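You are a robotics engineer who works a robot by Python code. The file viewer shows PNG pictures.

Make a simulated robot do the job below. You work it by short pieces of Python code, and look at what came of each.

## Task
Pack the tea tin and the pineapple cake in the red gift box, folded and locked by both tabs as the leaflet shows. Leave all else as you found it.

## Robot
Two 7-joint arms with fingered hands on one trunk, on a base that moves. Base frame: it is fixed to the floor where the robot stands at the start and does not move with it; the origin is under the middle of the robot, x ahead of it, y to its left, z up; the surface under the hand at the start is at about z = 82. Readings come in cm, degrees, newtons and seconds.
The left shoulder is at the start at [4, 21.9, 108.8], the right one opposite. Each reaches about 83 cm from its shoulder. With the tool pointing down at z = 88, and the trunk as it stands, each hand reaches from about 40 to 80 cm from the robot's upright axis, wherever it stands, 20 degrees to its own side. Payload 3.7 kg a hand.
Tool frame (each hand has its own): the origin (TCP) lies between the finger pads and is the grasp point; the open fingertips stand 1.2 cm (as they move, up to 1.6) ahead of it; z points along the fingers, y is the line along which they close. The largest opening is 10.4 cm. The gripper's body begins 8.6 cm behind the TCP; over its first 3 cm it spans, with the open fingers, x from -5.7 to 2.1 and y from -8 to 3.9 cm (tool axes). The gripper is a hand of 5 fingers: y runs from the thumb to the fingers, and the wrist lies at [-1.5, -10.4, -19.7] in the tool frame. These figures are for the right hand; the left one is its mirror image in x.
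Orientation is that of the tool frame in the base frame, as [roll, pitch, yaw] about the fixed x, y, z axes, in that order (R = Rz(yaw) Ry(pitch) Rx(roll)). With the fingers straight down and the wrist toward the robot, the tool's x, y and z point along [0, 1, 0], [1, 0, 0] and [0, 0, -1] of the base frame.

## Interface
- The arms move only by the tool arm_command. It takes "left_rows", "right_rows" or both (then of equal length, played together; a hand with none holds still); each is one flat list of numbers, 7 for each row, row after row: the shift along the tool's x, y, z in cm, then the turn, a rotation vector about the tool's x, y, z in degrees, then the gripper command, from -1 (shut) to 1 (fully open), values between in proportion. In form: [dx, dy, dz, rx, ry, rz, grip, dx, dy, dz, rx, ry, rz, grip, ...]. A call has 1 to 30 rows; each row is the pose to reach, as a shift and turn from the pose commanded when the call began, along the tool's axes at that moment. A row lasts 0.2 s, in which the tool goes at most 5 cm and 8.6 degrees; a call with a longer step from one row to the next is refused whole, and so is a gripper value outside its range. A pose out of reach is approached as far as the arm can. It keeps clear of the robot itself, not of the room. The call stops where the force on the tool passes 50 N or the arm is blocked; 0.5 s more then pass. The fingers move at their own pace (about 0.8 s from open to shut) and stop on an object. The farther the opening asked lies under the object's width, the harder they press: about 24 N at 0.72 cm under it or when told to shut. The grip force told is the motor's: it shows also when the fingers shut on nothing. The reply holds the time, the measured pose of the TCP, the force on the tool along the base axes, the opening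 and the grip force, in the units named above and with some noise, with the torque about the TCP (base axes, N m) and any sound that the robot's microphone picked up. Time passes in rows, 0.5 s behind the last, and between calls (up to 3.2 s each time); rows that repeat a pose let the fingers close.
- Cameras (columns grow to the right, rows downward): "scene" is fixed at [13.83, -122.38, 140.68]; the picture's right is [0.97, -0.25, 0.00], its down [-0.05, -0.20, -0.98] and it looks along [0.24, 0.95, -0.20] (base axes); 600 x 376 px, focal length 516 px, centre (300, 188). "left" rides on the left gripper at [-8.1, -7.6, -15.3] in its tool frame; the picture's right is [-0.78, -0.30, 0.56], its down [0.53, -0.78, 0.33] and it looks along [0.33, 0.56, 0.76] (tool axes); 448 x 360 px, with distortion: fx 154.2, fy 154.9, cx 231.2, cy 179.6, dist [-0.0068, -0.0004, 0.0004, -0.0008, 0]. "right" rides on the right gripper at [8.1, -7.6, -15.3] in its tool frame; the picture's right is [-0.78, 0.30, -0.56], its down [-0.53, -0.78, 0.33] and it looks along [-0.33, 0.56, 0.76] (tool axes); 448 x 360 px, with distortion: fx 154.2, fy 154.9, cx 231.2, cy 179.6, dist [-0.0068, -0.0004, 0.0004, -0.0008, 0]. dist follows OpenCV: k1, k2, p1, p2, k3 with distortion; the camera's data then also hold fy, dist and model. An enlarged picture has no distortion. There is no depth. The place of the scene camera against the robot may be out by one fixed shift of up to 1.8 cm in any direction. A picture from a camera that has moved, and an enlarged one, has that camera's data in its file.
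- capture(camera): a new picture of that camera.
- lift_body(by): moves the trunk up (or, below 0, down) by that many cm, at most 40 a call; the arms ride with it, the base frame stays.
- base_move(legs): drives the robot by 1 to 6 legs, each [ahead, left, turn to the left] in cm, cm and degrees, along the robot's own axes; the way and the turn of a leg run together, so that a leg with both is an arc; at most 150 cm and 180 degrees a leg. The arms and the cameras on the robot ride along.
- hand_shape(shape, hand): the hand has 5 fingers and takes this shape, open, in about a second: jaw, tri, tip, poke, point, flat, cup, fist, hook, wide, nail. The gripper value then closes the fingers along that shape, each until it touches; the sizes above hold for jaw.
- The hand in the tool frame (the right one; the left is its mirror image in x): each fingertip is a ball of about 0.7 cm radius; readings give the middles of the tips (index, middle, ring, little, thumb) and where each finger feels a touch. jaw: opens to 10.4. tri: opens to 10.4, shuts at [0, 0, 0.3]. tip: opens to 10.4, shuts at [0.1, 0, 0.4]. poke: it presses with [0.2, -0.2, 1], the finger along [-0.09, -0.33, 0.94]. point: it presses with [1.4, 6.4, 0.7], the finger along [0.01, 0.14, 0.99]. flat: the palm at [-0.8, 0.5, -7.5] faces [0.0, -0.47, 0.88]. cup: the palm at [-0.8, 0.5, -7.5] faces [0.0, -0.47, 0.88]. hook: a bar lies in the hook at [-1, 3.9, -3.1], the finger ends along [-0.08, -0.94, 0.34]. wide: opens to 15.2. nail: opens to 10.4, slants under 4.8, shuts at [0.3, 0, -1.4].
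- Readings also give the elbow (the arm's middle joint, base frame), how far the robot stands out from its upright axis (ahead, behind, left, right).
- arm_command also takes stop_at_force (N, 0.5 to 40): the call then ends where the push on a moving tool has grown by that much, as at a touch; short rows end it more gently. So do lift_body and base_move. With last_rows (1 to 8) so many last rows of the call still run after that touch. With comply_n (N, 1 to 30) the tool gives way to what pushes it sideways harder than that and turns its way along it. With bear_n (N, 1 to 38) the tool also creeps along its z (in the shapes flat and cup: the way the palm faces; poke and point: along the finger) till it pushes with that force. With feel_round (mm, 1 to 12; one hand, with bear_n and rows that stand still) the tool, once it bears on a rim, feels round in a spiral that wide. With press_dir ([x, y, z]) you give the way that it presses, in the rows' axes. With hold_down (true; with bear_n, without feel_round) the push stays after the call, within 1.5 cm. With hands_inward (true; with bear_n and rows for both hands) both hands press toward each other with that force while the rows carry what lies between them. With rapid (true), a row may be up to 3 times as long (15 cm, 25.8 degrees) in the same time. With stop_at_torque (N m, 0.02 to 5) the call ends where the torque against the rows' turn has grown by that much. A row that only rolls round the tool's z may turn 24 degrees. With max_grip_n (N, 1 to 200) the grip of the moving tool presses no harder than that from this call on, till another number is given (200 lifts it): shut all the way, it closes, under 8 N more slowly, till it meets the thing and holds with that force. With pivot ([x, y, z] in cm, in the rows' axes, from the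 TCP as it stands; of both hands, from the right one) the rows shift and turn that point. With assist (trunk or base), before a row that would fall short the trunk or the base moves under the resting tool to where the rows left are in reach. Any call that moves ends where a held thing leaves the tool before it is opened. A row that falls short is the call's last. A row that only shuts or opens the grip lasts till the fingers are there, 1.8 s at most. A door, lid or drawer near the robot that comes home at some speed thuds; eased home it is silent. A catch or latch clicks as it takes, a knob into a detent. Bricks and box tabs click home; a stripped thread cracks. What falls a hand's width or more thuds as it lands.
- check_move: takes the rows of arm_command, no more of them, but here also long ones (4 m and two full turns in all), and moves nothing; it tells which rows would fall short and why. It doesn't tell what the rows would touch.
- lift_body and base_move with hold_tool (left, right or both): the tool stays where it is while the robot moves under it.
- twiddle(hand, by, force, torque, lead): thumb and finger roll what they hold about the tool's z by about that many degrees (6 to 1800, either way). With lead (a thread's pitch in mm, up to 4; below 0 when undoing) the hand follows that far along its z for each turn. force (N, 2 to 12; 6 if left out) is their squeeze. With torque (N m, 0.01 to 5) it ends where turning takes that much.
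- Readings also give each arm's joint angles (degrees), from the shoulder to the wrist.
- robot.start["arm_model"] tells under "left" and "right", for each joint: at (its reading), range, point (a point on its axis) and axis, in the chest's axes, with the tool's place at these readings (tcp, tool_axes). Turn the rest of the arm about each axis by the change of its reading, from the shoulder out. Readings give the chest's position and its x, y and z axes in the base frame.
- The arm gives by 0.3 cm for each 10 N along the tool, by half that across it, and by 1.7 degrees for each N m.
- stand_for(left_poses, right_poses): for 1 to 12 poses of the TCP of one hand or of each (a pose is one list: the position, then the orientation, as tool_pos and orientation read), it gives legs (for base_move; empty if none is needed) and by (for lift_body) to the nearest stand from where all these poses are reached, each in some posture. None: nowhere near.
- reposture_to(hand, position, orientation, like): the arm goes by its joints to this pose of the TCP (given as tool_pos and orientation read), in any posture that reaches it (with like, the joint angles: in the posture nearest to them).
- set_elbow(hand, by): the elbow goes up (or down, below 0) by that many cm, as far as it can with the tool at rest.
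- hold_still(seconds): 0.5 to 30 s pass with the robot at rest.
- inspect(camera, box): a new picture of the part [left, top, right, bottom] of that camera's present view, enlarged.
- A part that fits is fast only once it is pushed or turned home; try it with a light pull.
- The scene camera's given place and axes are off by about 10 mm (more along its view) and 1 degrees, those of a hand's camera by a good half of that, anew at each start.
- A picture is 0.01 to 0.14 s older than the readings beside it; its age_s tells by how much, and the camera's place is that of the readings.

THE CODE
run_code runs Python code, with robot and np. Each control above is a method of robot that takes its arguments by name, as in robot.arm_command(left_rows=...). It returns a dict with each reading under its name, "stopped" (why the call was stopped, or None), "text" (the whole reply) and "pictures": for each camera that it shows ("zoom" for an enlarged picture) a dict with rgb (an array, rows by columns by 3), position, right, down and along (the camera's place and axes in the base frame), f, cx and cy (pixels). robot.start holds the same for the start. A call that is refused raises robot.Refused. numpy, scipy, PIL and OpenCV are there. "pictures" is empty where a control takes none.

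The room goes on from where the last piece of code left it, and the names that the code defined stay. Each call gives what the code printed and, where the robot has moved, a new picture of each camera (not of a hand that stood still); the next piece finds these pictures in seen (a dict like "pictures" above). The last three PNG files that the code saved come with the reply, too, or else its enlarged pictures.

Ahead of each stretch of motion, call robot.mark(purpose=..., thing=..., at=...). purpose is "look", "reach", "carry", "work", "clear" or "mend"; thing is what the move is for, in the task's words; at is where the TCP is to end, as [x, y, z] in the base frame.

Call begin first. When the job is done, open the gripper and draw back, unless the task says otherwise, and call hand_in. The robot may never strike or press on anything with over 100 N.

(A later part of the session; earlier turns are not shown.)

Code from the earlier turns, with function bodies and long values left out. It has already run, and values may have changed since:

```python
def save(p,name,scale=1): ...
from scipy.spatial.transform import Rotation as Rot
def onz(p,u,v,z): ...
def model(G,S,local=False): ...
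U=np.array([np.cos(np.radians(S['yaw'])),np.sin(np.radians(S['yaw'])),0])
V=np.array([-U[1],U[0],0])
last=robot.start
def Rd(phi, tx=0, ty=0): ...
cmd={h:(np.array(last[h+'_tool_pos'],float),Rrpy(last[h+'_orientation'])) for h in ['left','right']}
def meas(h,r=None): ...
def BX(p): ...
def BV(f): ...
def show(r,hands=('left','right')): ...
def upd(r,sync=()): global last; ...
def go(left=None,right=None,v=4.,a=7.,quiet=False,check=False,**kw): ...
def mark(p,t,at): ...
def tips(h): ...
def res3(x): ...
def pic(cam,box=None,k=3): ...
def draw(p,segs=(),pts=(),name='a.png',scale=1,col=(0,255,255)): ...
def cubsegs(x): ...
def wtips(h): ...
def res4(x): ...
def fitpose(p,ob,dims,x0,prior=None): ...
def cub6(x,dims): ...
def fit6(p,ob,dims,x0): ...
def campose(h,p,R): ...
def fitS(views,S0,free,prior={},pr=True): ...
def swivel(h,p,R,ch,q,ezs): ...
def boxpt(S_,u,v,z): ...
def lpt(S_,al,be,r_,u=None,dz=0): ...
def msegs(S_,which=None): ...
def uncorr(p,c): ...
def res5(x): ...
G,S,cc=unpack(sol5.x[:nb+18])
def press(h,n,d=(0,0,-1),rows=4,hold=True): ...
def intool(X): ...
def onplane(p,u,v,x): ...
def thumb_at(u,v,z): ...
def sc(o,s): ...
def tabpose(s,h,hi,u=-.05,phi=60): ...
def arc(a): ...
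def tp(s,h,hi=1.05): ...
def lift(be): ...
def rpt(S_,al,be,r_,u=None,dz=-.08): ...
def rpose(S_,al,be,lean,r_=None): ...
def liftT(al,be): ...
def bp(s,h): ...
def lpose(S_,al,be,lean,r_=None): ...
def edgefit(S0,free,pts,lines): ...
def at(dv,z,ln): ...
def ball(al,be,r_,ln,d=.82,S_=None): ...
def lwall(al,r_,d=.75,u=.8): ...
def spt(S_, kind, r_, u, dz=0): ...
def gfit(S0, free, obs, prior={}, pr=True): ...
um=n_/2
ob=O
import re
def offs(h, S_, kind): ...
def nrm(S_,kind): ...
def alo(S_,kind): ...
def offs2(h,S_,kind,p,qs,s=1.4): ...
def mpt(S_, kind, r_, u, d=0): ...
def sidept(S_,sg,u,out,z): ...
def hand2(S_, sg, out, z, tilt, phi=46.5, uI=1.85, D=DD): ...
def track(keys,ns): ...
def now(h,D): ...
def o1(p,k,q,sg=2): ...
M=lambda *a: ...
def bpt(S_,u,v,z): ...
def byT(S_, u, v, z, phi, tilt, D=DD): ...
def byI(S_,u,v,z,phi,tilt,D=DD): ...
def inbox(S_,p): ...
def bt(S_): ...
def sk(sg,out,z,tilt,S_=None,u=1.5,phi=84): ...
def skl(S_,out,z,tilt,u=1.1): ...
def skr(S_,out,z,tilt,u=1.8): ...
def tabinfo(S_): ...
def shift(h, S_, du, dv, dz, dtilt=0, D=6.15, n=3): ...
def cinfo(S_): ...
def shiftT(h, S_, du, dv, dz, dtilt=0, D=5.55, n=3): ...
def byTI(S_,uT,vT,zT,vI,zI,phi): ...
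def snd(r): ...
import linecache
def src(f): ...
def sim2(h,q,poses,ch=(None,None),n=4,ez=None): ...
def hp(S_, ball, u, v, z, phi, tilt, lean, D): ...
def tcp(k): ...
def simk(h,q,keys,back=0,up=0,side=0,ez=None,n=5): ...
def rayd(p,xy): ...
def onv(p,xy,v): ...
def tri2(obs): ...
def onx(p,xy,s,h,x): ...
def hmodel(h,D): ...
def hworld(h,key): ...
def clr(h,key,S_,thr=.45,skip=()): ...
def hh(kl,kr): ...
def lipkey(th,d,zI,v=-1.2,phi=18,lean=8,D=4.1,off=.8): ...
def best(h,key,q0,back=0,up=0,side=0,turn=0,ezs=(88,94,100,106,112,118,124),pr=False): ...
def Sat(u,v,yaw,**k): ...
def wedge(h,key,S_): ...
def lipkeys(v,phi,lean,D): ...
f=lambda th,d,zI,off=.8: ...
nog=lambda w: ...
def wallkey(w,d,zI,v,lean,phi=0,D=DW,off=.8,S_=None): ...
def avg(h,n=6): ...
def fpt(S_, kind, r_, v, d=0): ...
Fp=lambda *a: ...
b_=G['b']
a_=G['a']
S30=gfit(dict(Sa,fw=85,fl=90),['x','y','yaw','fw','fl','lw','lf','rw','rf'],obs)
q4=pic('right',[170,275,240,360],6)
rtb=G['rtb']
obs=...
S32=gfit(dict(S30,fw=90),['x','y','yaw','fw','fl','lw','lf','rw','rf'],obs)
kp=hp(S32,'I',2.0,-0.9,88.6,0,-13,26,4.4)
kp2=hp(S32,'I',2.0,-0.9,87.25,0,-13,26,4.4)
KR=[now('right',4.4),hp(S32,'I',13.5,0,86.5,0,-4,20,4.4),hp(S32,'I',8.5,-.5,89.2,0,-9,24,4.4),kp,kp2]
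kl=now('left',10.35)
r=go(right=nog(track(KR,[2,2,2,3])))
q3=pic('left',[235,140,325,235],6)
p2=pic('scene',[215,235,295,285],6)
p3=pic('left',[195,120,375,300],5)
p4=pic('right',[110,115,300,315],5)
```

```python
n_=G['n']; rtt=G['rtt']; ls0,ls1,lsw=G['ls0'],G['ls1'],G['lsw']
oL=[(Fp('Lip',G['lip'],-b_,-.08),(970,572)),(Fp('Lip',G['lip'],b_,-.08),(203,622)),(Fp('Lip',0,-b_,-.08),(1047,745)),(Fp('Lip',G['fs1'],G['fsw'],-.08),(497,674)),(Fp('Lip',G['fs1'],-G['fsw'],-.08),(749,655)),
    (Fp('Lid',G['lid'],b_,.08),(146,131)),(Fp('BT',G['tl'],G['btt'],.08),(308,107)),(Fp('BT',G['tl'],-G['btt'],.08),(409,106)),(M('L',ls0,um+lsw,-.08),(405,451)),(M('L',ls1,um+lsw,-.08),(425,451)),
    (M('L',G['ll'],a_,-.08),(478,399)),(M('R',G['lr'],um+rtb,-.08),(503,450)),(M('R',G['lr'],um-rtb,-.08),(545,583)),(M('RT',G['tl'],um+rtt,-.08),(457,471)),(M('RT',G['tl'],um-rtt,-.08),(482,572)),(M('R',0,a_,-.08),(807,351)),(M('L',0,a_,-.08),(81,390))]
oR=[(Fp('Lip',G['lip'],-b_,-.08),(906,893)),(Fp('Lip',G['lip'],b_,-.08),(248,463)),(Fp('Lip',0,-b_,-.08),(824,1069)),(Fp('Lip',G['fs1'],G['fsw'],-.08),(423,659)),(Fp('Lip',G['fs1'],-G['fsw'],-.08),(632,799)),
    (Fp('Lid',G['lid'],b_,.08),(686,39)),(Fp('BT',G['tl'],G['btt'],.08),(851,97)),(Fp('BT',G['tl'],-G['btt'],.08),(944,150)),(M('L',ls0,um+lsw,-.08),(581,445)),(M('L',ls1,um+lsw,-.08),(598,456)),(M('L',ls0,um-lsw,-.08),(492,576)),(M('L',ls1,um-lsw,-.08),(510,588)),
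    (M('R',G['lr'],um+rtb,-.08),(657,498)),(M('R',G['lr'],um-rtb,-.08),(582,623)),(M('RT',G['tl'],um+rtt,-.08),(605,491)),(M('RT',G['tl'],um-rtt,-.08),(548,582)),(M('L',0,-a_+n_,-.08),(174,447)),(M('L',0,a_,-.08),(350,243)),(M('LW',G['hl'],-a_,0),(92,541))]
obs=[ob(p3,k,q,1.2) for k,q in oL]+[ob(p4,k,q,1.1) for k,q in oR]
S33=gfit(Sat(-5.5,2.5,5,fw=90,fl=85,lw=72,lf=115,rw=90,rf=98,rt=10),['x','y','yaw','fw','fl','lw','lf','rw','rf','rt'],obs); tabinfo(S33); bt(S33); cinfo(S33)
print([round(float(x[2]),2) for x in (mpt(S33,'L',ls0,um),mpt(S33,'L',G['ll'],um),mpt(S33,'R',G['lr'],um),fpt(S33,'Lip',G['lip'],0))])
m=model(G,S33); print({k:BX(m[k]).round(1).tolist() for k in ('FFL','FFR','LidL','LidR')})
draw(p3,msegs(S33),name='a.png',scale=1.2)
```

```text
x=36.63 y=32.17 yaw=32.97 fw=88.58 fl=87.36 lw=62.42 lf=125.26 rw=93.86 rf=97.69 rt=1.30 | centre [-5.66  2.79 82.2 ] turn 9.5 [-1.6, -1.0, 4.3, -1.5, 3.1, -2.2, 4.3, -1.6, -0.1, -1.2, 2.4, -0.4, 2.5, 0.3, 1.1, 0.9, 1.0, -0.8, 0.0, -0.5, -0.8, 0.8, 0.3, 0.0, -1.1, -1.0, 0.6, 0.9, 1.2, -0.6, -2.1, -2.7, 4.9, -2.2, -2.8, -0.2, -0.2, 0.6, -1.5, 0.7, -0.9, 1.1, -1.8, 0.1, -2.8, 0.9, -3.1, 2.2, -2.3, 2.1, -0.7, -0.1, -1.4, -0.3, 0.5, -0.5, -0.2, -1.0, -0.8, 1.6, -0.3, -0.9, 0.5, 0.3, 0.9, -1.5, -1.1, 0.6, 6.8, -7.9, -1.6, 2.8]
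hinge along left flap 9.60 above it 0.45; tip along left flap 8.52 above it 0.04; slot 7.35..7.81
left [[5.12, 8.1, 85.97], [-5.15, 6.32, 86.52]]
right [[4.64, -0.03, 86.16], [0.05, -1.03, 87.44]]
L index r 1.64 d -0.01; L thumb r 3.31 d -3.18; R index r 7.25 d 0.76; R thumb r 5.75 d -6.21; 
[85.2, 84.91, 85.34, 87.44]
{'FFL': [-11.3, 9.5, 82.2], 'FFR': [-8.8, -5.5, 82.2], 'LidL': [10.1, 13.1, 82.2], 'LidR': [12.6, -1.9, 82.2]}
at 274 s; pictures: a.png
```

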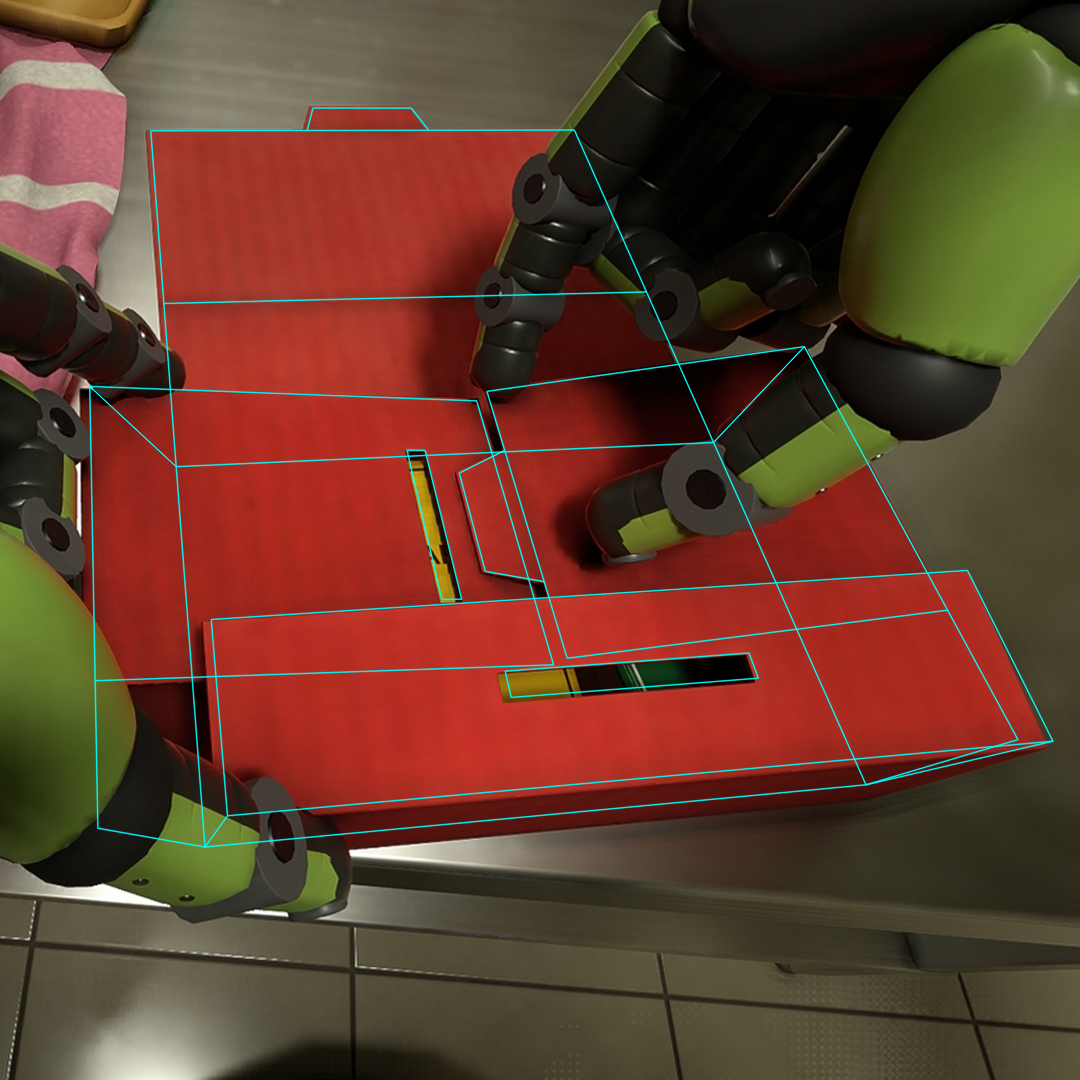

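```python
ks_=sorted([k for k in linecache.cache if k.startswith('code') and k[4:].isdigit()],key=lambda k:int(k[4:]))
print(len(ks_),ks_[0],ks_[-1])
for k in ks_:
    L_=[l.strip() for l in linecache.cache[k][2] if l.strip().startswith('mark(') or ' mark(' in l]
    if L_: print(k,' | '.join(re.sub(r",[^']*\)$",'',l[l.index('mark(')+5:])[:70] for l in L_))
```

```text
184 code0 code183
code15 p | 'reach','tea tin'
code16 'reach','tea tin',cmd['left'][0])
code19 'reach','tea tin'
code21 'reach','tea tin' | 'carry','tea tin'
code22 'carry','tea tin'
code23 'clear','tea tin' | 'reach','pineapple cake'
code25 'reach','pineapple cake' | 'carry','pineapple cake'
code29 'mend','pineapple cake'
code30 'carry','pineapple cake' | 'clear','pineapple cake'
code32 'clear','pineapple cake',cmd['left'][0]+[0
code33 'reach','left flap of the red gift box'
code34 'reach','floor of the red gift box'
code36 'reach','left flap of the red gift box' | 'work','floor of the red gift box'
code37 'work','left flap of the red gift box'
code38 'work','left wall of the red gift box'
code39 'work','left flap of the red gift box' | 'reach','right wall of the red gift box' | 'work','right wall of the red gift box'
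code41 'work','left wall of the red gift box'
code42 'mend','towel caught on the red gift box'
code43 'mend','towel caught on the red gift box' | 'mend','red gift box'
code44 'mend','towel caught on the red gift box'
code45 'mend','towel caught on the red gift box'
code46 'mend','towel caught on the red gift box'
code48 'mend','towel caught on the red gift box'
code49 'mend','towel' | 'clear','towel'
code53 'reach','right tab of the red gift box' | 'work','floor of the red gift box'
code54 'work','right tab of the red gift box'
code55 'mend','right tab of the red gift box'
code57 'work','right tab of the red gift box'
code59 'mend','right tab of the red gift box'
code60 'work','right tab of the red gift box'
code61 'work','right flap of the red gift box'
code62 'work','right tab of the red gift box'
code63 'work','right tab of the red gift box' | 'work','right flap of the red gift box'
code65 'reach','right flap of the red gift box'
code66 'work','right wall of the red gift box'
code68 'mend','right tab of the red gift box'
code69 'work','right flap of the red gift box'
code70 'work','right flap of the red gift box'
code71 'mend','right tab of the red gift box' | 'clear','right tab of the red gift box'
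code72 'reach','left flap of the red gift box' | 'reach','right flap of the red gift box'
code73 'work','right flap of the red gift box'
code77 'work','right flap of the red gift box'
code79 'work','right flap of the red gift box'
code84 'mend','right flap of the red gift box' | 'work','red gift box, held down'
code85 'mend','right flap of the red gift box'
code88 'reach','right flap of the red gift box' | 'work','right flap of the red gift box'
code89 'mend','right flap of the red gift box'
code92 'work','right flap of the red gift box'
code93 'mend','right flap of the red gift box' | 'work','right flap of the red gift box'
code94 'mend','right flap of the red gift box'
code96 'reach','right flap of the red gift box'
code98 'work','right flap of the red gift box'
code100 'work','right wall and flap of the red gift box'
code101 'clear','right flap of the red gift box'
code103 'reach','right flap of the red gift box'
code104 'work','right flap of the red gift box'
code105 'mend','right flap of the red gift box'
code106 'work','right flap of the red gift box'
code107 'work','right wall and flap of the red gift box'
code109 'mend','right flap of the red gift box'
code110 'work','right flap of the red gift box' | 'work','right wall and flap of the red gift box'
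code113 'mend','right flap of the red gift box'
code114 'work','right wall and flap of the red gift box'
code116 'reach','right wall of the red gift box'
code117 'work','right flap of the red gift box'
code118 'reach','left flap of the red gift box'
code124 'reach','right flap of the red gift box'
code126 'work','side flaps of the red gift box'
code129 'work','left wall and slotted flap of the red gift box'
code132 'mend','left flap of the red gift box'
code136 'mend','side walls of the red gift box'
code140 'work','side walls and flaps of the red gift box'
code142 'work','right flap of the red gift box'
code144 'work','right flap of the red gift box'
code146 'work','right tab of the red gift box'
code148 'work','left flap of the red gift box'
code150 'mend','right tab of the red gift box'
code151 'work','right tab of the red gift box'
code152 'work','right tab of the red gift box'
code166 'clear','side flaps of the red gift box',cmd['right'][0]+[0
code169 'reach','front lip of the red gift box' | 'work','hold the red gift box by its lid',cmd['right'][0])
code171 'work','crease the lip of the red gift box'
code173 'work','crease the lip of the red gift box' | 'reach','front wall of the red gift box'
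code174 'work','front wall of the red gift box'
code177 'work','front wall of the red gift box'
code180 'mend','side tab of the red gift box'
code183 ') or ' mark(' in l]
at 274 s; pictures: none, as the robot has not moved
```

```python
def ang(h,S_):
    p,R=meas(h); Rb=Rd(S_['yaw']-23.48).T@R; z,x,y=Rot.from_matrix(Rb).as_euler('ZXY',degrees=True); return np.round([-z,-x,y],1)
print(ang('left',S33),ang('right',S33))
# the commanded poses as they really stand (unloaded estimate)
print('R cmd vs meas',BV(meas('right')[0]-cmd['right'][0]).round(2),'L',BV(meas('left')[0]-cmd['left'][0]).round(2))
KL=[hp(S33,'I',5.9,8.3,86.0,12,-3,-40,11.8),hp(S33,'I',5.9,8.3,86.1,12,-15,-37,11.8),hp(S33,'I',6.0,10.0,88.5,10,-12,-33,11.8),hp(S33,'I',6.0,11.0,92,5,-6,-28,11.8)]
KR=[hp(S33,'T',1.3,-1.7,87.7,12,-15,26,4.5),hp(S33,'T',1.3,-4.8,88.1,12,-13,26,4.5),hp(S33,'T',1.3,-7.8,89.7,10,-9,26,4.5),hp(S33,'T',1.3,-11.5,90.4,8,-4,24,4.5),hp(S33,'T',1.0,-14,91.5,8,0,22,4.5)]
qL=np.array(last['left_joint angles']); qR=np.array(last['right_joint angles'])
simk('left',qL,KL); simk('right',qR,KR)
So=dict(S33,fw=42,fl=87,lw=50,lf=58,rw=50,rf=49,rt=16)
print(clr('left',KL[-1],So),'|',clr('right',KR[-1],So))
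# later pinch
top=inbox(So,mpt(So,'R',G['lr'],um)); print('tab hinge',top.round(2))
for phi,lean,u in ((-90,-25,3.2),(-90,0,3.2),(-90,30,-.8),(-90,45,-.8)):
    k=hp(So,'T',u,top[1]-.35+.78,top[2]-2.2,phi,-9,lean,1.56); print(phi,lean,clr('left',k,So),best('left',k,np.array([10,35,-10,115,70,-80,-30.]),ezs=(88,94,100,106)))
```

```text
[ 11.8  -2.5 -39.8] [ 11.7 -12.5  25.6]
R cmd vs meas [ 0.22 -0.44 -0.82] L [-0.31  0.23  0.16]
0 [-19.  54. -13. 132.  22. -44.  84.] err 0.0 elbow [-44.  37. 102.] wrist [-21.  19. 101.]
1 [ -6.  60. -17. 130.  41. -55.  84.] err 0.0 elbow [-40.  38. 104.] wrist [-17.  20. 105.]
2 [ -6.  65. -14. 133.  44. -56.  82.] err 0.0 elbow [-40.  40. 107.] wrist [-17.  21. 108.]
3 [ -8.  73. -10. 137.  45. -55.  79.] err 0.0 elbow [-40.  42. 111.] wrist [-18.  21. 111.]
0 [  66.   13.  -87.   91. -123.   57. -109.] err 0.01 elbow [-11. -38. 109.] wrist [ -4.  -9. 107.]
1 [  66.   19.  -87.   96. -123.   56. -109.] err 0.01 elbow [-12. -41. 109.] wrist [ -4. -13. 107.]
2 [  67.   25.  -86.  103. -128.   55. -106.] err 0.01 elbow [-13. -44. 109.] wrist [ -5. -16. 108.]
3 [  66.   32.  -86.  110. -134.   55. -104.] err 0.0 elbow [-14. -48. 110.] wrist [ -6. -20. 109.]
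4 [  67.   37.  -85.  115. -138.   55. -104.] err 0.01 elbow [-16. -50. 111.] wrist [ -8. -22. 110.]
 | 
tab hinge [ 1.23 -9.47 93.25]
-90 -25 RF:idx0=-0.09 RF:thb0=-0.04 (28, [58, 23, -58, 79, 91, -87, -23], [-14, 22, 106], [8, 3, 110])
-90 0 RF:idx0=-0.09 RF:thb0=-0.04 (37, [56, 29, -62, 101, 72, -78, -19], [-16, 25, 106], [-1, 1, 112])
-90 30 RF:idx0=-0.09 RF:thb0=-0.04 (16, [25, 19, -45, 128, 25, -91, -33], [-26, 20, 94], [-15, -1, 110])
-90 45 RF:idx0=-0.08 RF:thb0=-0.03 (11, [-2, -2, -30, 133, 0, -83, -71], [-39, 9, 89], [-19, -1, 108])
at 274 s; pictures: none, as the robot has not moved
```

```python
mark('mend','side tab of the red gift box',cmd['left'][0])
r=upd(robot.set_elbow(hand='left',by=-11)); show(r,['left'])
# real commanded poses: right runs about 0.8 lower than my record; part of the offset is load
cmd['right']=(cmd['right'][0]+U*0.0+V*(-.35)+np.array([0,0,-.8]),cmd['right'][1])
cmd['left']=(cmd['left'][0]+np.array([0,0,.12])+V*.1,cmd['left'][1])
KL=[now('left',11.8),hp(S33,'I',5.9,8.2,86.0,12,-3,-40,11.8),hp(S33,'I',5.9,8.2,86.1,12,-15,-37,11.8),hp(S33,'I',6.1,10.0,88.5,10,-12,-33,11.8),hp(S33,'I',6.1,11.0,92,3,-6,-26,11.8)]
KR=[now('right',4.5),hp(S33,'T',1.3,-1.5,87.7,12,-15,26,4.5),hp(S33,'T',1.3,-4.8,88.1,12,-13,26,4.5),hp(S33,'T',1.3,-7.8,89.7,10,-9,26,4.5),hp(S33,'T',1.3,-11.5,90.4,8,-4,24,4.5),hp(S33,'T',1.0,-14,91.5,8,0,22,4.5)]
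wl=track(KL,[3,3,4,4]); wl=[(a,b,1.,1) for a,b,_,_ in wl]; wr=nog(track(KR,[3,3,3,3,2]))
mark('mend','side flaps of the red gift box',wr[-1][0])
r=go(left=wl,right=wr); snd(r)
p2=pic('scene',[195,205,320,300],6); save(p2,'c.png',1.4)
```

```text
t 275.8 stopped None
left tcp [-6.5   9.98 86.33] err [-0.16  0.03 -0.01] 0.7 F [-2.9  1.3  0.4] w 9.05 g 10.5 elbow [-49.  19.  92.] q [-19  14  11 131  34 -65  36]
  > left_touch: [[0.24, 4.57, 0.27], -, -, -, [-0.26, -4.71, 0.01]]
  > right_touch: [[-0.35, 1.35, 0.89], -, -, -, [0.25, -3.08, 0.49]]
t 280.0 stopped None
left tcp [-7.26 13.65 93.05] err [-0.07  0.13  0.14] 0.3 F [-0.5  0.  -0.3] w 9.31 g 0.3 elbow [-41.  27.  93.] q [ -5  28  13 136  42 -92  40]
right tcp [ -0.42 -10.2   91.68] err [-0.25  0.1  -0.13] 0.4 F [0.4 0.2 0.5] w 2.87 g 0.1 elbow [-16. -50. 111.] q [  66   37  -86  116 -139   56 -103]
  > left joints allow a turn about the tool's z of: [230.0, -30.0]
  > right joints allow a turn about the tool's z of: [310.0, -30.0]
SOUND {} []
at 282 s; pictures: scene, right, left, c.png
```

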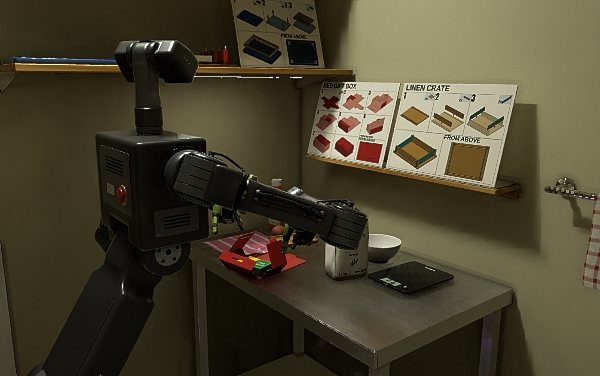

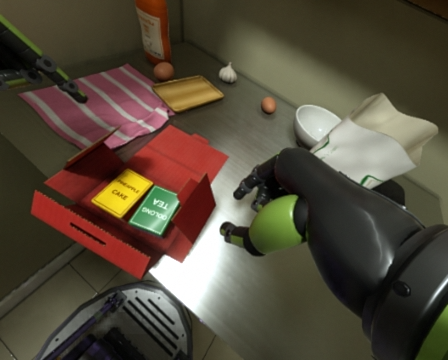

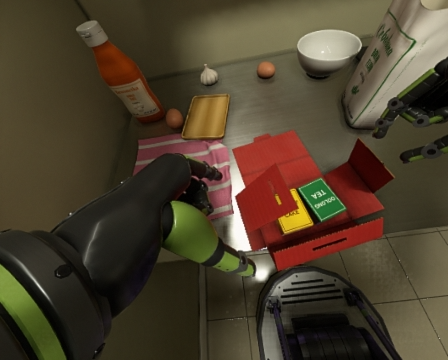

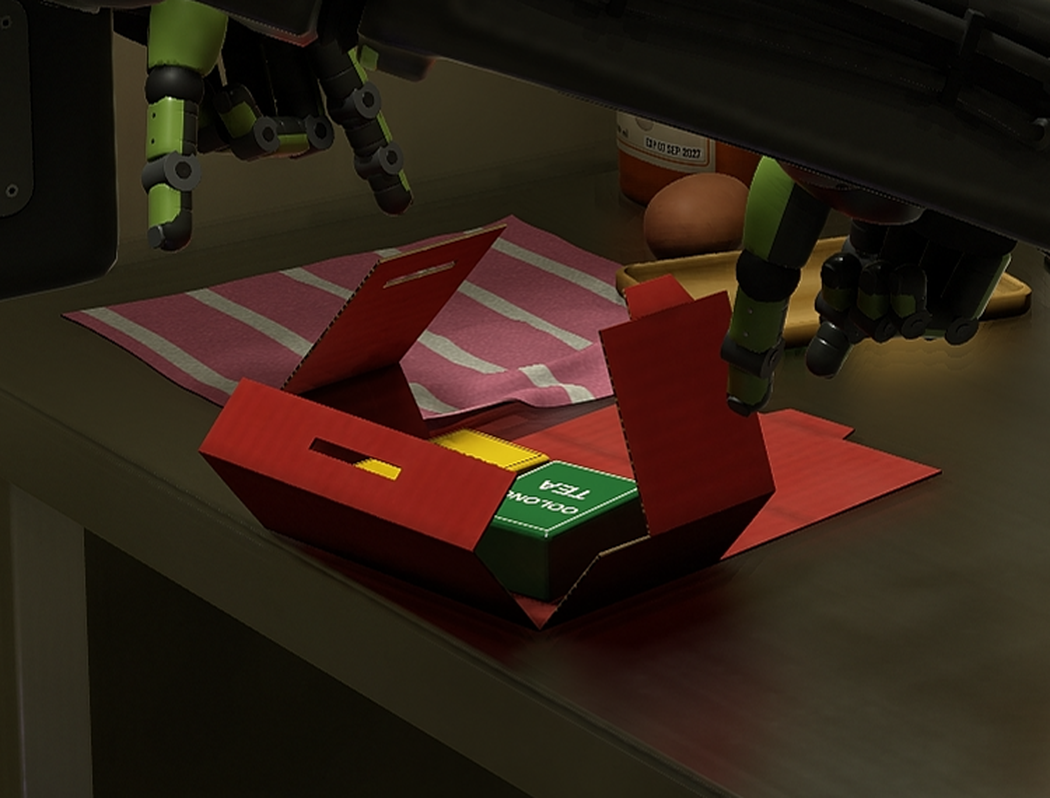

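```python
p3=pic('left',[225,120,405,285],5); save(p3,'a.png',1.2)
p4=pic('right',[22,112,242,292],5); save(p4,'b.png',1.)
```

```text
at 291 s; pictures: a.png, b.png
```

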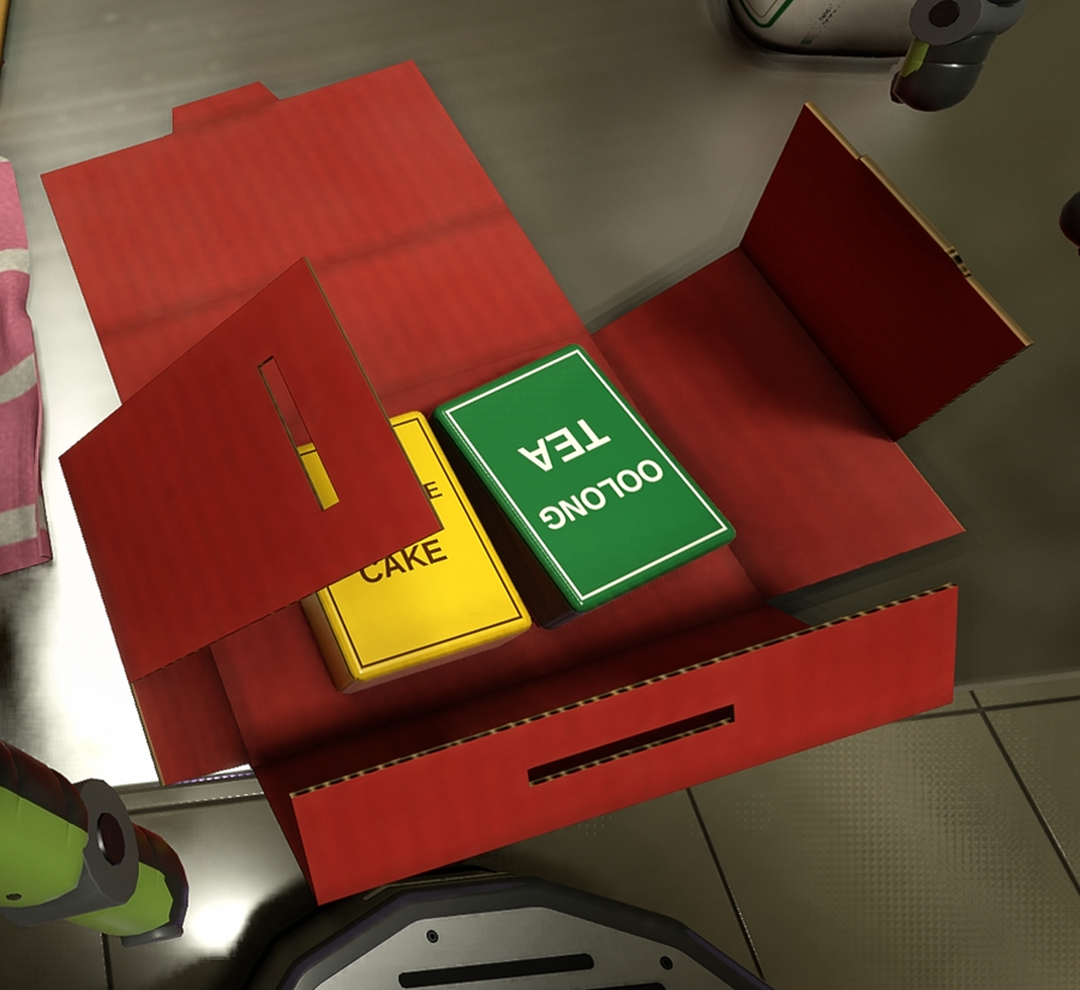

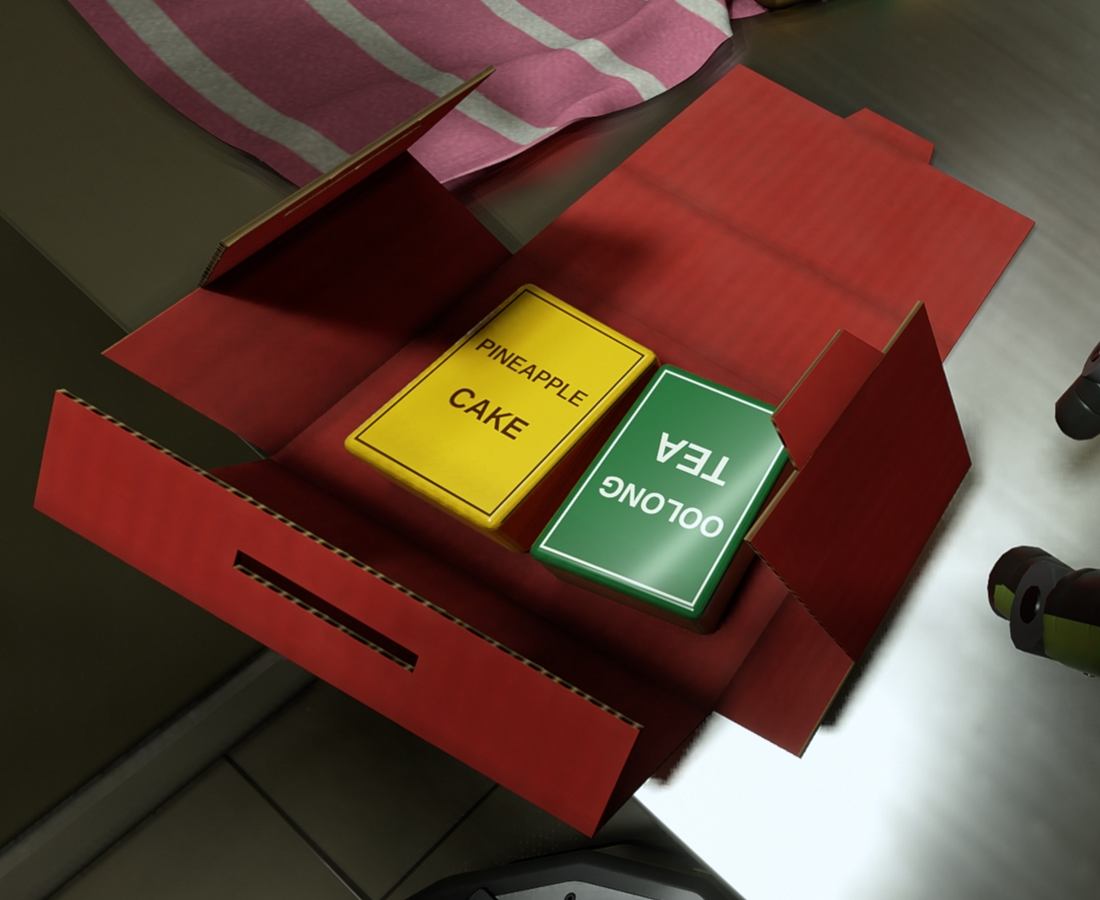

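```python
lr,ll,hl,hr,tl=G['lr'],G['ll'],G['hl'],G['hr'],G['tl']
oL=[(Fp('Lid',G['lid'],b_,.08),(40,174)),(Fp('Lid',G['lid'],-b_,.08),(414,60)),(Fp('Lip',G['lip'],b_,0),(291,794)),(Fp('Lip',G['lip'],-b_,0),(957,584)),(Fp('Lip',0,-b_,-.08),(954,701)),(Fp('Lip',0,b_,-.08),(319,904)),
    (M('R',lr,a_,0),(809,103)),(M('R',lr,-a_+n_,0),(1031,344)),(M('R',0,a_,.08),(740,246)),(M('RW',hr,-a_,0),(965,531)),(M('L',ll,a_,0),(306,258)),(M('L',ll,-a_+n_,0),(443,528)),(M('L',0,a_,-.08),(59,458)),(M('LW',hl,-a_,0),(163,785)),(M('RT',tl,um+rtt,0),(863,157)),(M('RT',tl,um-rtt,0),(955,251))]
oR=[(Fp('Lid',G['lid'],b_,.08),(740,65)),(Fp('Lid',G['lid'],-b_,.08),(1035,223)),(Fp('Lip',G['lip'],b_,0),(59,390)),(Fp('Lip',G['lip'],-b_,0),(641,726)),(Fp('Lip',0,-b_,-.08),(593,837)),(Fp('Lip',0,b_,-.08),(35,506)),
    (M('R',lr,a_,0),(920,302)),(M('R',lr,-a_+n_,0),(747,540)),(M('R',0,a_,-.08),(972,464)),(M('RW',hr,-a_,0),(801,757)),(M('L',ll,a_,0),(493,68)),(M('L',ll,-a_+n_,0),(222,244)),(M('LW',hl,-a_,0),(103,353)),(M('RT',tl,um+rtt,0),(840,330)),(M('RT',tl,um-rtt,0),(773,417))]
obs=[ob(p3,k,q,1.2) for k,q in oL]+[ob(p4,k,q,1.) for k,q in oR]
S34=gfit(dict(So,lf=75,rt=30),['x','y','yaw','fw','fl','lw','lf','rw','rf','rt'],obs)
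m=model(G,S34); print({k:BX(m[k]).round(1).tolist() for k in ('FFL','FFR','LidL','LidR')})
print('tab hinge',inbox(S34,mpt(S34,'R',lr,um)).round(2),'left end',inbox(S34,mpt(S34,'L',ll,um)).round(2))
for nm,xy in dict(cFL=(345,441),cFR=(490,531),cBR=(659,356),cBL=(526,282),tFL=(530,552),tFR=(697,620),tBL=(664,365)).items(): print(nm,inbox(S34,onz(p4,xy[0],xy[1],84.9)).round(1),end=' ')
bt(S34)
```

```text
x=37.14 y=32.03 yaw=33.27 fw=50.71 fl=82.00 lw=56.56 lf=75.22 rw=50.78 rf=57.85 rt=24.55 | centre [-5.24  2.45 82.2 ] turn 9.8 [2.1, 2.4, -0.2, 2.3, 2.3, 0.7, -0.2, 0.5, -1.1, -0.3, 1.6, -1.3, 0.8, 1.1, -0.3, 1.0, -2.5, 2.3, -2.6, 0.3, -0.5, 1.5, -0.6, 1.5, 2.2, -0.4, 2.7, -1.3, 0.5, 1.0, -4.0, -0.3, -1.7, 2.8, -2.5, 2.3, 1.8, 0.3, -0.2, 0.7, -0.6, -2.2, 1.4, 0.1, -0.6, 0.7, 0.2, -0.8, -3.2, -0.2, -3.9, -3.1, -1.0, 0.6, 2.2, -0.7, 2.5, 1.2, 1.5, 0.5, 0.6, 0.6]
{'FFL': [-10.9, 9.2, 82.2], 'FFR': [-8.3, -5.8, 82.2], 'LidL': [10.5, 12.9, 82.2], 'LidR': [13.1, -2.1, 82.2]}
tab hinge [ 1.23 -8.18 92.99] left end [ 1.23  3.78 93.06]
cFL [-3.4  4.6 84.9] cFR [-3.5 -0.3 84.9] cBR [ 3.  -0.4 84.9] cBL [ 3.   4.6 84.9] tFL [-3.5 -1.5 84.9] tFR [-2.9 -6.4 84.9] tBL [ 2.8 -0.7 84.9] left [[5.75, 11.51, 92.28], [-5.92, 10.99, 93.49]]
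right [[4.75, -12.85, 91.33], [0.3, -13.43, 91.34]]
at 291 s; pictures: none, as the robot has not moved
```

```python
def resync(h,w=1.):
    p,R=meas(h); cmd[h]=(cmd[h][0]+(p-cmd[h][0])*w,cmd[h][1])
resync('left',.6); resync('right',.6)
def hm(S_,c,phi,tilt,lean,D):
    # pose from the point midway between the two balls (box coordinates)
    R=Rd(S_['yaw']-23.48+phi,-tilt,lean); return (bpt(S_,*c)+R[:,1]*D/2,R,D)
cP=inbox(S34,mpt(S34,'R',lr-1.85,3.2)); print(cP.round(2))
DP=4.4; kP=hm(S34,cP,-90,16,-25,DP); zt=kP[1][:,2]
KL=[now('left',DP),hm(S34,(2.5,7.5,97),-25,3,-25,DP),hm(S34,(4.6,-3,97.5),-72,13,-25,DP),(kP[0]-zt*3.2,kP[1],DP),kP]
Hh=inbox(S34,mpt(S34,'R',lr,um))
kR0=hp(S34,'I',0.2,-12.0,94.3,0,6,15,4.45)
KR=[now('right',4.45),hp(S34,'I',0.8,-13.2,93.8,2,5,17,4.45),kR0]
wl=track(KL,[5,7,4,3]); wr=nog(track(KR,[5,3]))
for i,w in enumerate(wl):
    kl=(w[0]+w[1]@np.array([0,DP/2,.33]),w[1],DP); w2=wr[min(i,len(wr)-1)]; kr=(w2[0]+w2[1]@np.array([0,4.45/2,.33]),w2[1],4.45)
    print(i,clr('left',kl,S34,.8),'|',clr('right',kr,S34,.8),'|',hh(kl,kr))
simk('left',np.array(last['left_joint angles']),KL[1:]); go(left=wl,right=wr,check=True)
```

```text
[ 3.2  -8.78 91.24]
0  |  | cam0-cam0 18.7
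1  |  | cam0-cam0 18.3
2  |  | cam0-cam0 18.0
3  |  | cam0-cam0 17.8
4  |  | cam0-cam0 17.8
5  |  | idx0-idx0 17.0
6  |  | idx0-idx0 15.0
7  |  | idx0-idx0 13.1
8  |  | idx0-idx1 11.6
9  |  | idx0-idx1 10.1
10  |  | idx0-idx1 8.6
11  |  | idx0-idx1 7.1
12  |  | idx0-idx1 5.9
13  |  | idx0-idx1 4.8
14  |  | idx0-idx0 3.8
15  |  | idx0-idx0 3.0
16  |  | idx0-idx0 2.7
17  |  | idx1-idx0 2.4
18 RF:mid0=0.79 |  | idx1-idx0 2.2
0 [  9.  34.   7. 127.  62. -88.  18.] err 0.0 elbow [-34.  29.  95.] wrist [-12.  23. 114.]
1 [ 33.  24. -13.  97.  83. -94. -22.] err 0.0 elbow [-23.  24.  98.] wrist [  2.  17. 112.]
2 [ 40.  16. -21.  79.  86. -98. -41.] err 0.0 elbow [-19.  19.  99.] wrist [  8.  12. 108.]
3 [ 36.  15. -22.  80.  85. -96. -43.] err 0.0 elbow [-20.  19.  97.] wrist [  7.  11. 105.]
19 rows every row is in reach
left fingertips at the last pose, as now bent (base frame): [[47.7, 21.7, 92.9], [46.2, 29.3, 95.1], [47.5, 30.5, 95.1], [48.5, 31.4, 95.1], [41.5, 31.2, 89.7]]
right fingertips at the last pose, as now bent (base frame): [[43.8, 22.2, 94.2], [42.3, 18.8, 98.7], [43.1, 17.0, 99.0], [43.6, 15.9, 99.4], [40.0, 19.7, 93.9]]
at 294 s; pictures: scene
```

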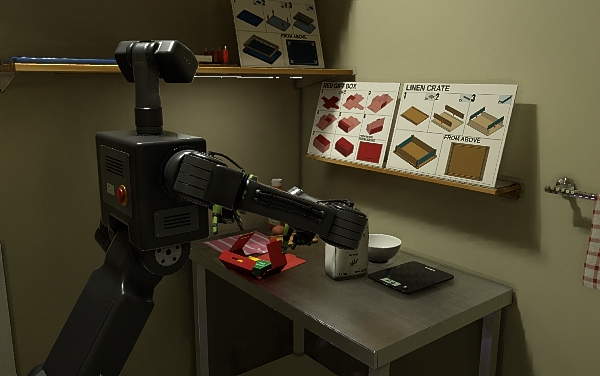

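```python
mark('mend','right flap of the red gift box',tcp(kP)[0])
r=go(left=wl,right=wr); bt(S34)
p3=pic('left',[190,120,340,270],6); draw(p3,msegs(S34),pts=wtips('left'),name='a.png',scale=1.1)
p4=pic('right',[130,110,290,270],6); draw(p4,msegs(S34),pts=wtips('left'),name='b.png',scale=1.1)
for i in (0,4):
    t=wtips('left')[i]-mpt(S34,'R',0,0); print('r %.2f d %.2f'%(t@alo(S34,'R'),-t@nrm(S34,'R')))
```

```text
t 299.0 stopped None
left tcp [-0.54 -5.53 91.41] err [-0.07  0.01 -0.12] 0.2 F [0.4 0.2 0. ] w 2.86 g 0.0 elbow [-21.  19.  97.] q [ 36  16 -22  81  84 -96 -42]
right tcp [-5.28 -9.74 94.36] err [-0.08  0.07 -0.02] 0.6 F [-0.4 -0.6 -0.6] w 2.87 g 0.0 elbow [-15. -47. 110.] q [  65   32  -87  131 -155   81  -87]
  > left joints allow a turn about the tool's z of: [70.0, -230.0]
  > right joints allow a turn about the tool's z of: [330.0, -60.0]
left [[3.13, -10.77, 91.59], [3.15, -6.48, 90.5]]
right [[0.12, -11.9, 94.23], [-4.35, -11.88, 93.76]]
r 5.44 d 2.01
r 5.77 d -2.41
at 299 s; pictures: scene, right, left, a.png, b.png
```

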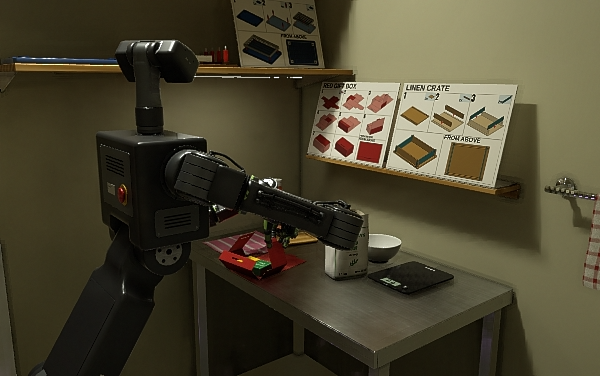

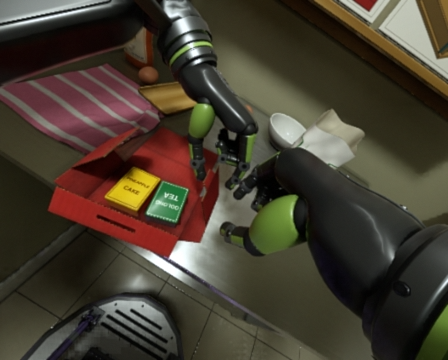

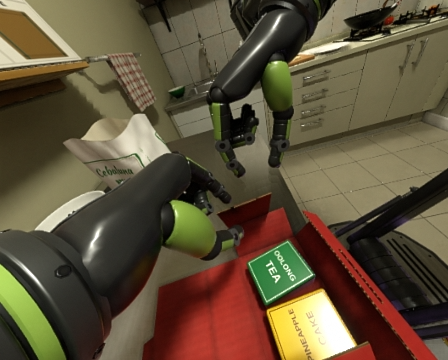

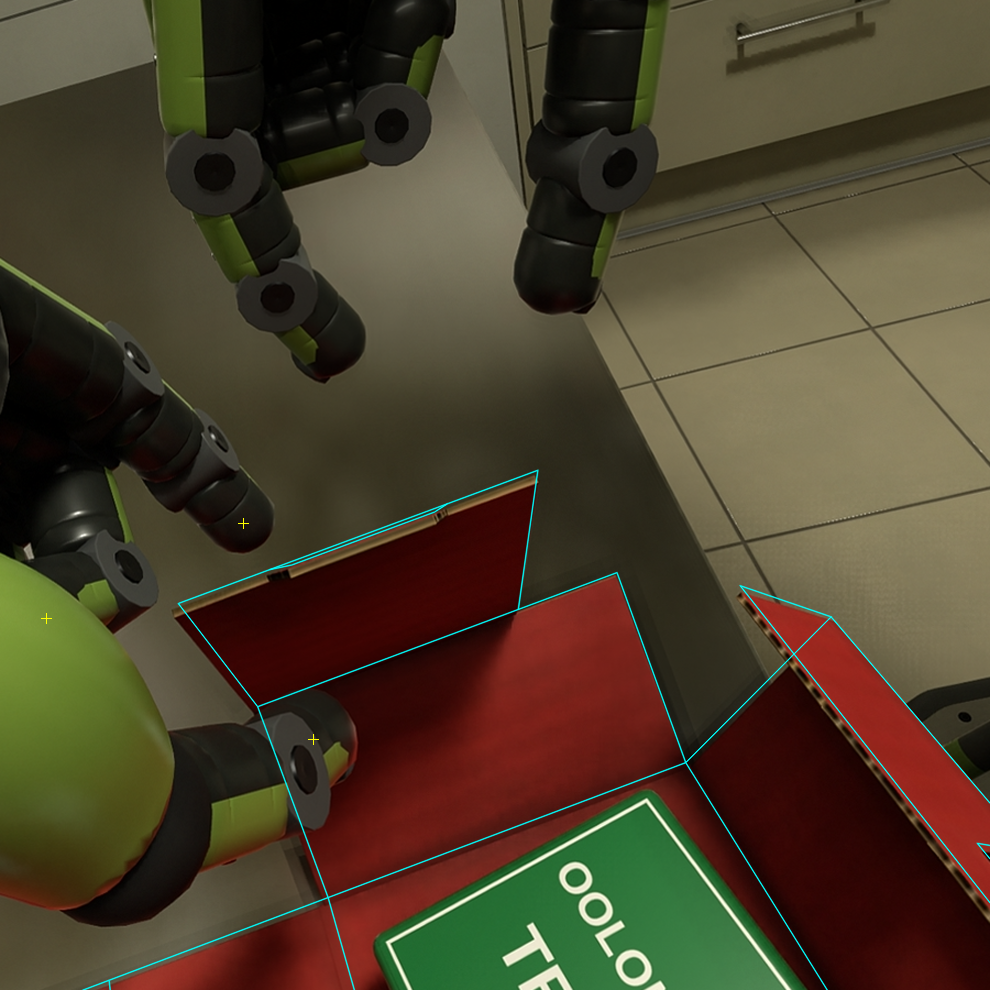

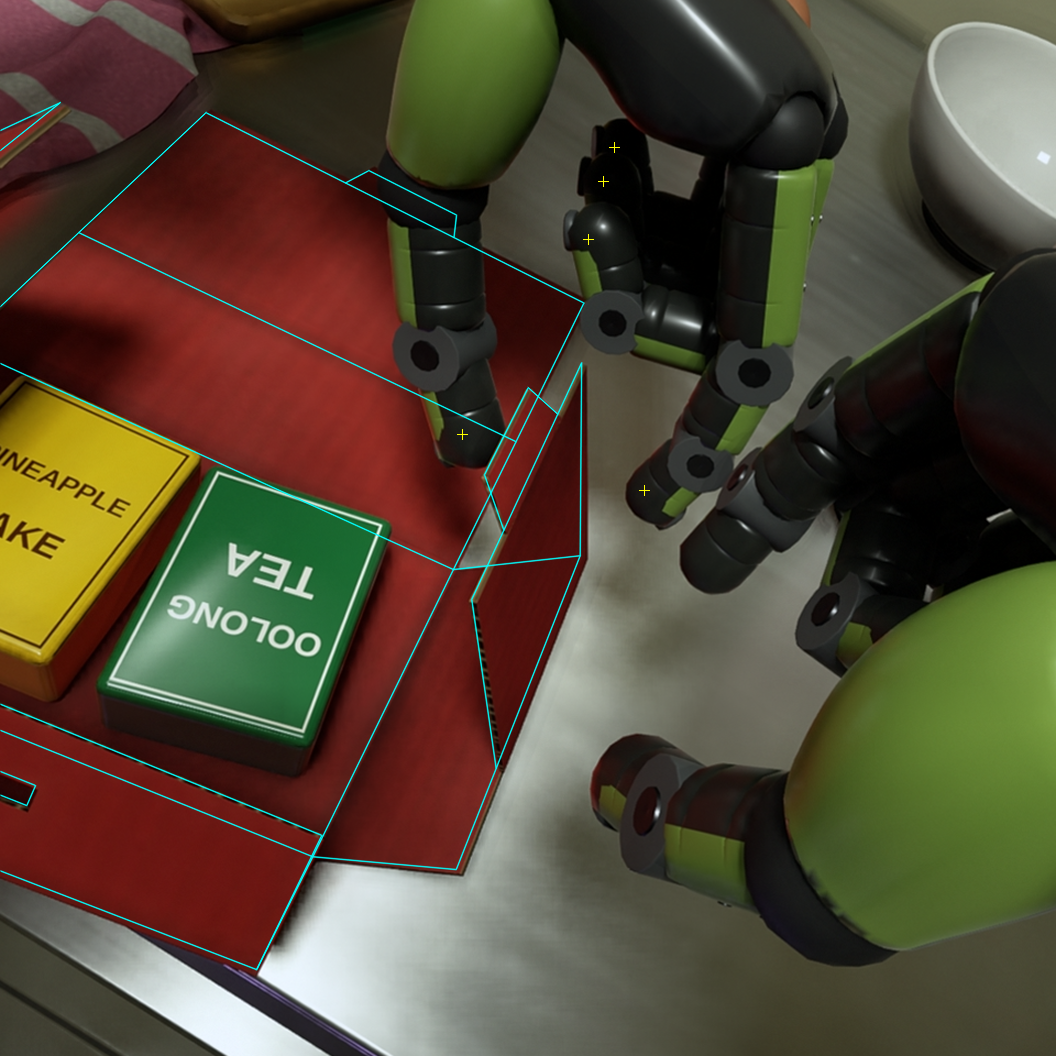

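```python
mark('mend','right flap of the red gift box',cmd['left'][0])
r=go(left=[(cmd['left'][0],cmd['left'][1],-1,1)],max_grip_n=12); print(r['left_fingertips'],r.get('left_touch')); bt(S34)
S35=dict(S34,rw=47,rf=49)
if r['left_gripper_force']>5:
    c2=inbox(S35,mpt(S35,'R',lr-1.85,3.2)); k2=hm(S35,c2,-90,6,-25,1.56); print(c2.round(2))
    r=go(left=[(*tcp(k2),None,4)]); print(r['left_fingertips'],r.get('left_touch')); bt(S34)
p3=pic('left',[190,120,340,270],6); save(p3,'a.png',1.2)
p4=pic('right',[130,110,290,270],6); save(p4,'b.png',1.1)
```

```text
t 300.5 stopped None
left tcp [-0.54 -5.53 91.41] err [-0.07  0.01 -0.12] 0.2 F [-0.2 -0.  -1.2] w 0.0 g 11.8 elbow [-21.  19.  97.] q [ 36  16 -22  81  84 -96 -42]
  > left_mean force: [0.02, -0.1, -0.26]
  > left_touch: [[-0.26, -0.21, 0.45], -, -, -, [-0.02, -0.24, 0.21]]
  > right_mean force: [0.02, 0.05, 0.08]
  > left joints allow a turn about the tool's z of: [70.0, -230.0]
[[-0.21, 0.37, 0.37], [0.94, -0.39, -4.82], [2.48, -0.71, -5.62], [3.6, -0.86, -6.22], [-0.03, -1.02, 0.33]] [[-0.26, -0.21, 0.45], None, None, None, [-0.02, -0.24, 0.21]]
left [[2.94, -9.09, 91.28], [3.12, -7.76, 90.85]]
right [[0.11, -11.89, 94.23], [-4.36, -11.88, 93.76]]
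[  3.2  -10.25  91.3 ]
t 302.0 stopped None
left tcp [-0.23 -7.04 91.51] err [-0.01  0.01 -0.09] 0.1 F [-0.2  0.4  0.5] w 0.0 g 12.6 elbow [-19.  18.  99.] q [ 41  14 -28  80  78 -97 -34]
  > left_touch: [[-0.2, -0.23, 0.45], -, -, -, [0.04, -0.33, 0.27]]
  > left joints allow a turn about the tool's z of: [60.0, -210.0]
[[-0.17, 0.24, 0.39], [0.87, -0.18, -5.89], [2.48, -0.45, -6.64], [3.61, -0.63, -6.98], [0.0, -0.93, 0.3]] [[-0.2, -0.23, 0.45], None, None, None, [0.04, -0.33, 0.27]]
left [[3.03, -10.46, 91.26], [3.22, -9.3, 91.14]]
right [[0.12, -11.91, 94.24], [-4.35, -11.9, 93.75]]
at 302 s; pictures: scene, left, a.png, b.png
```

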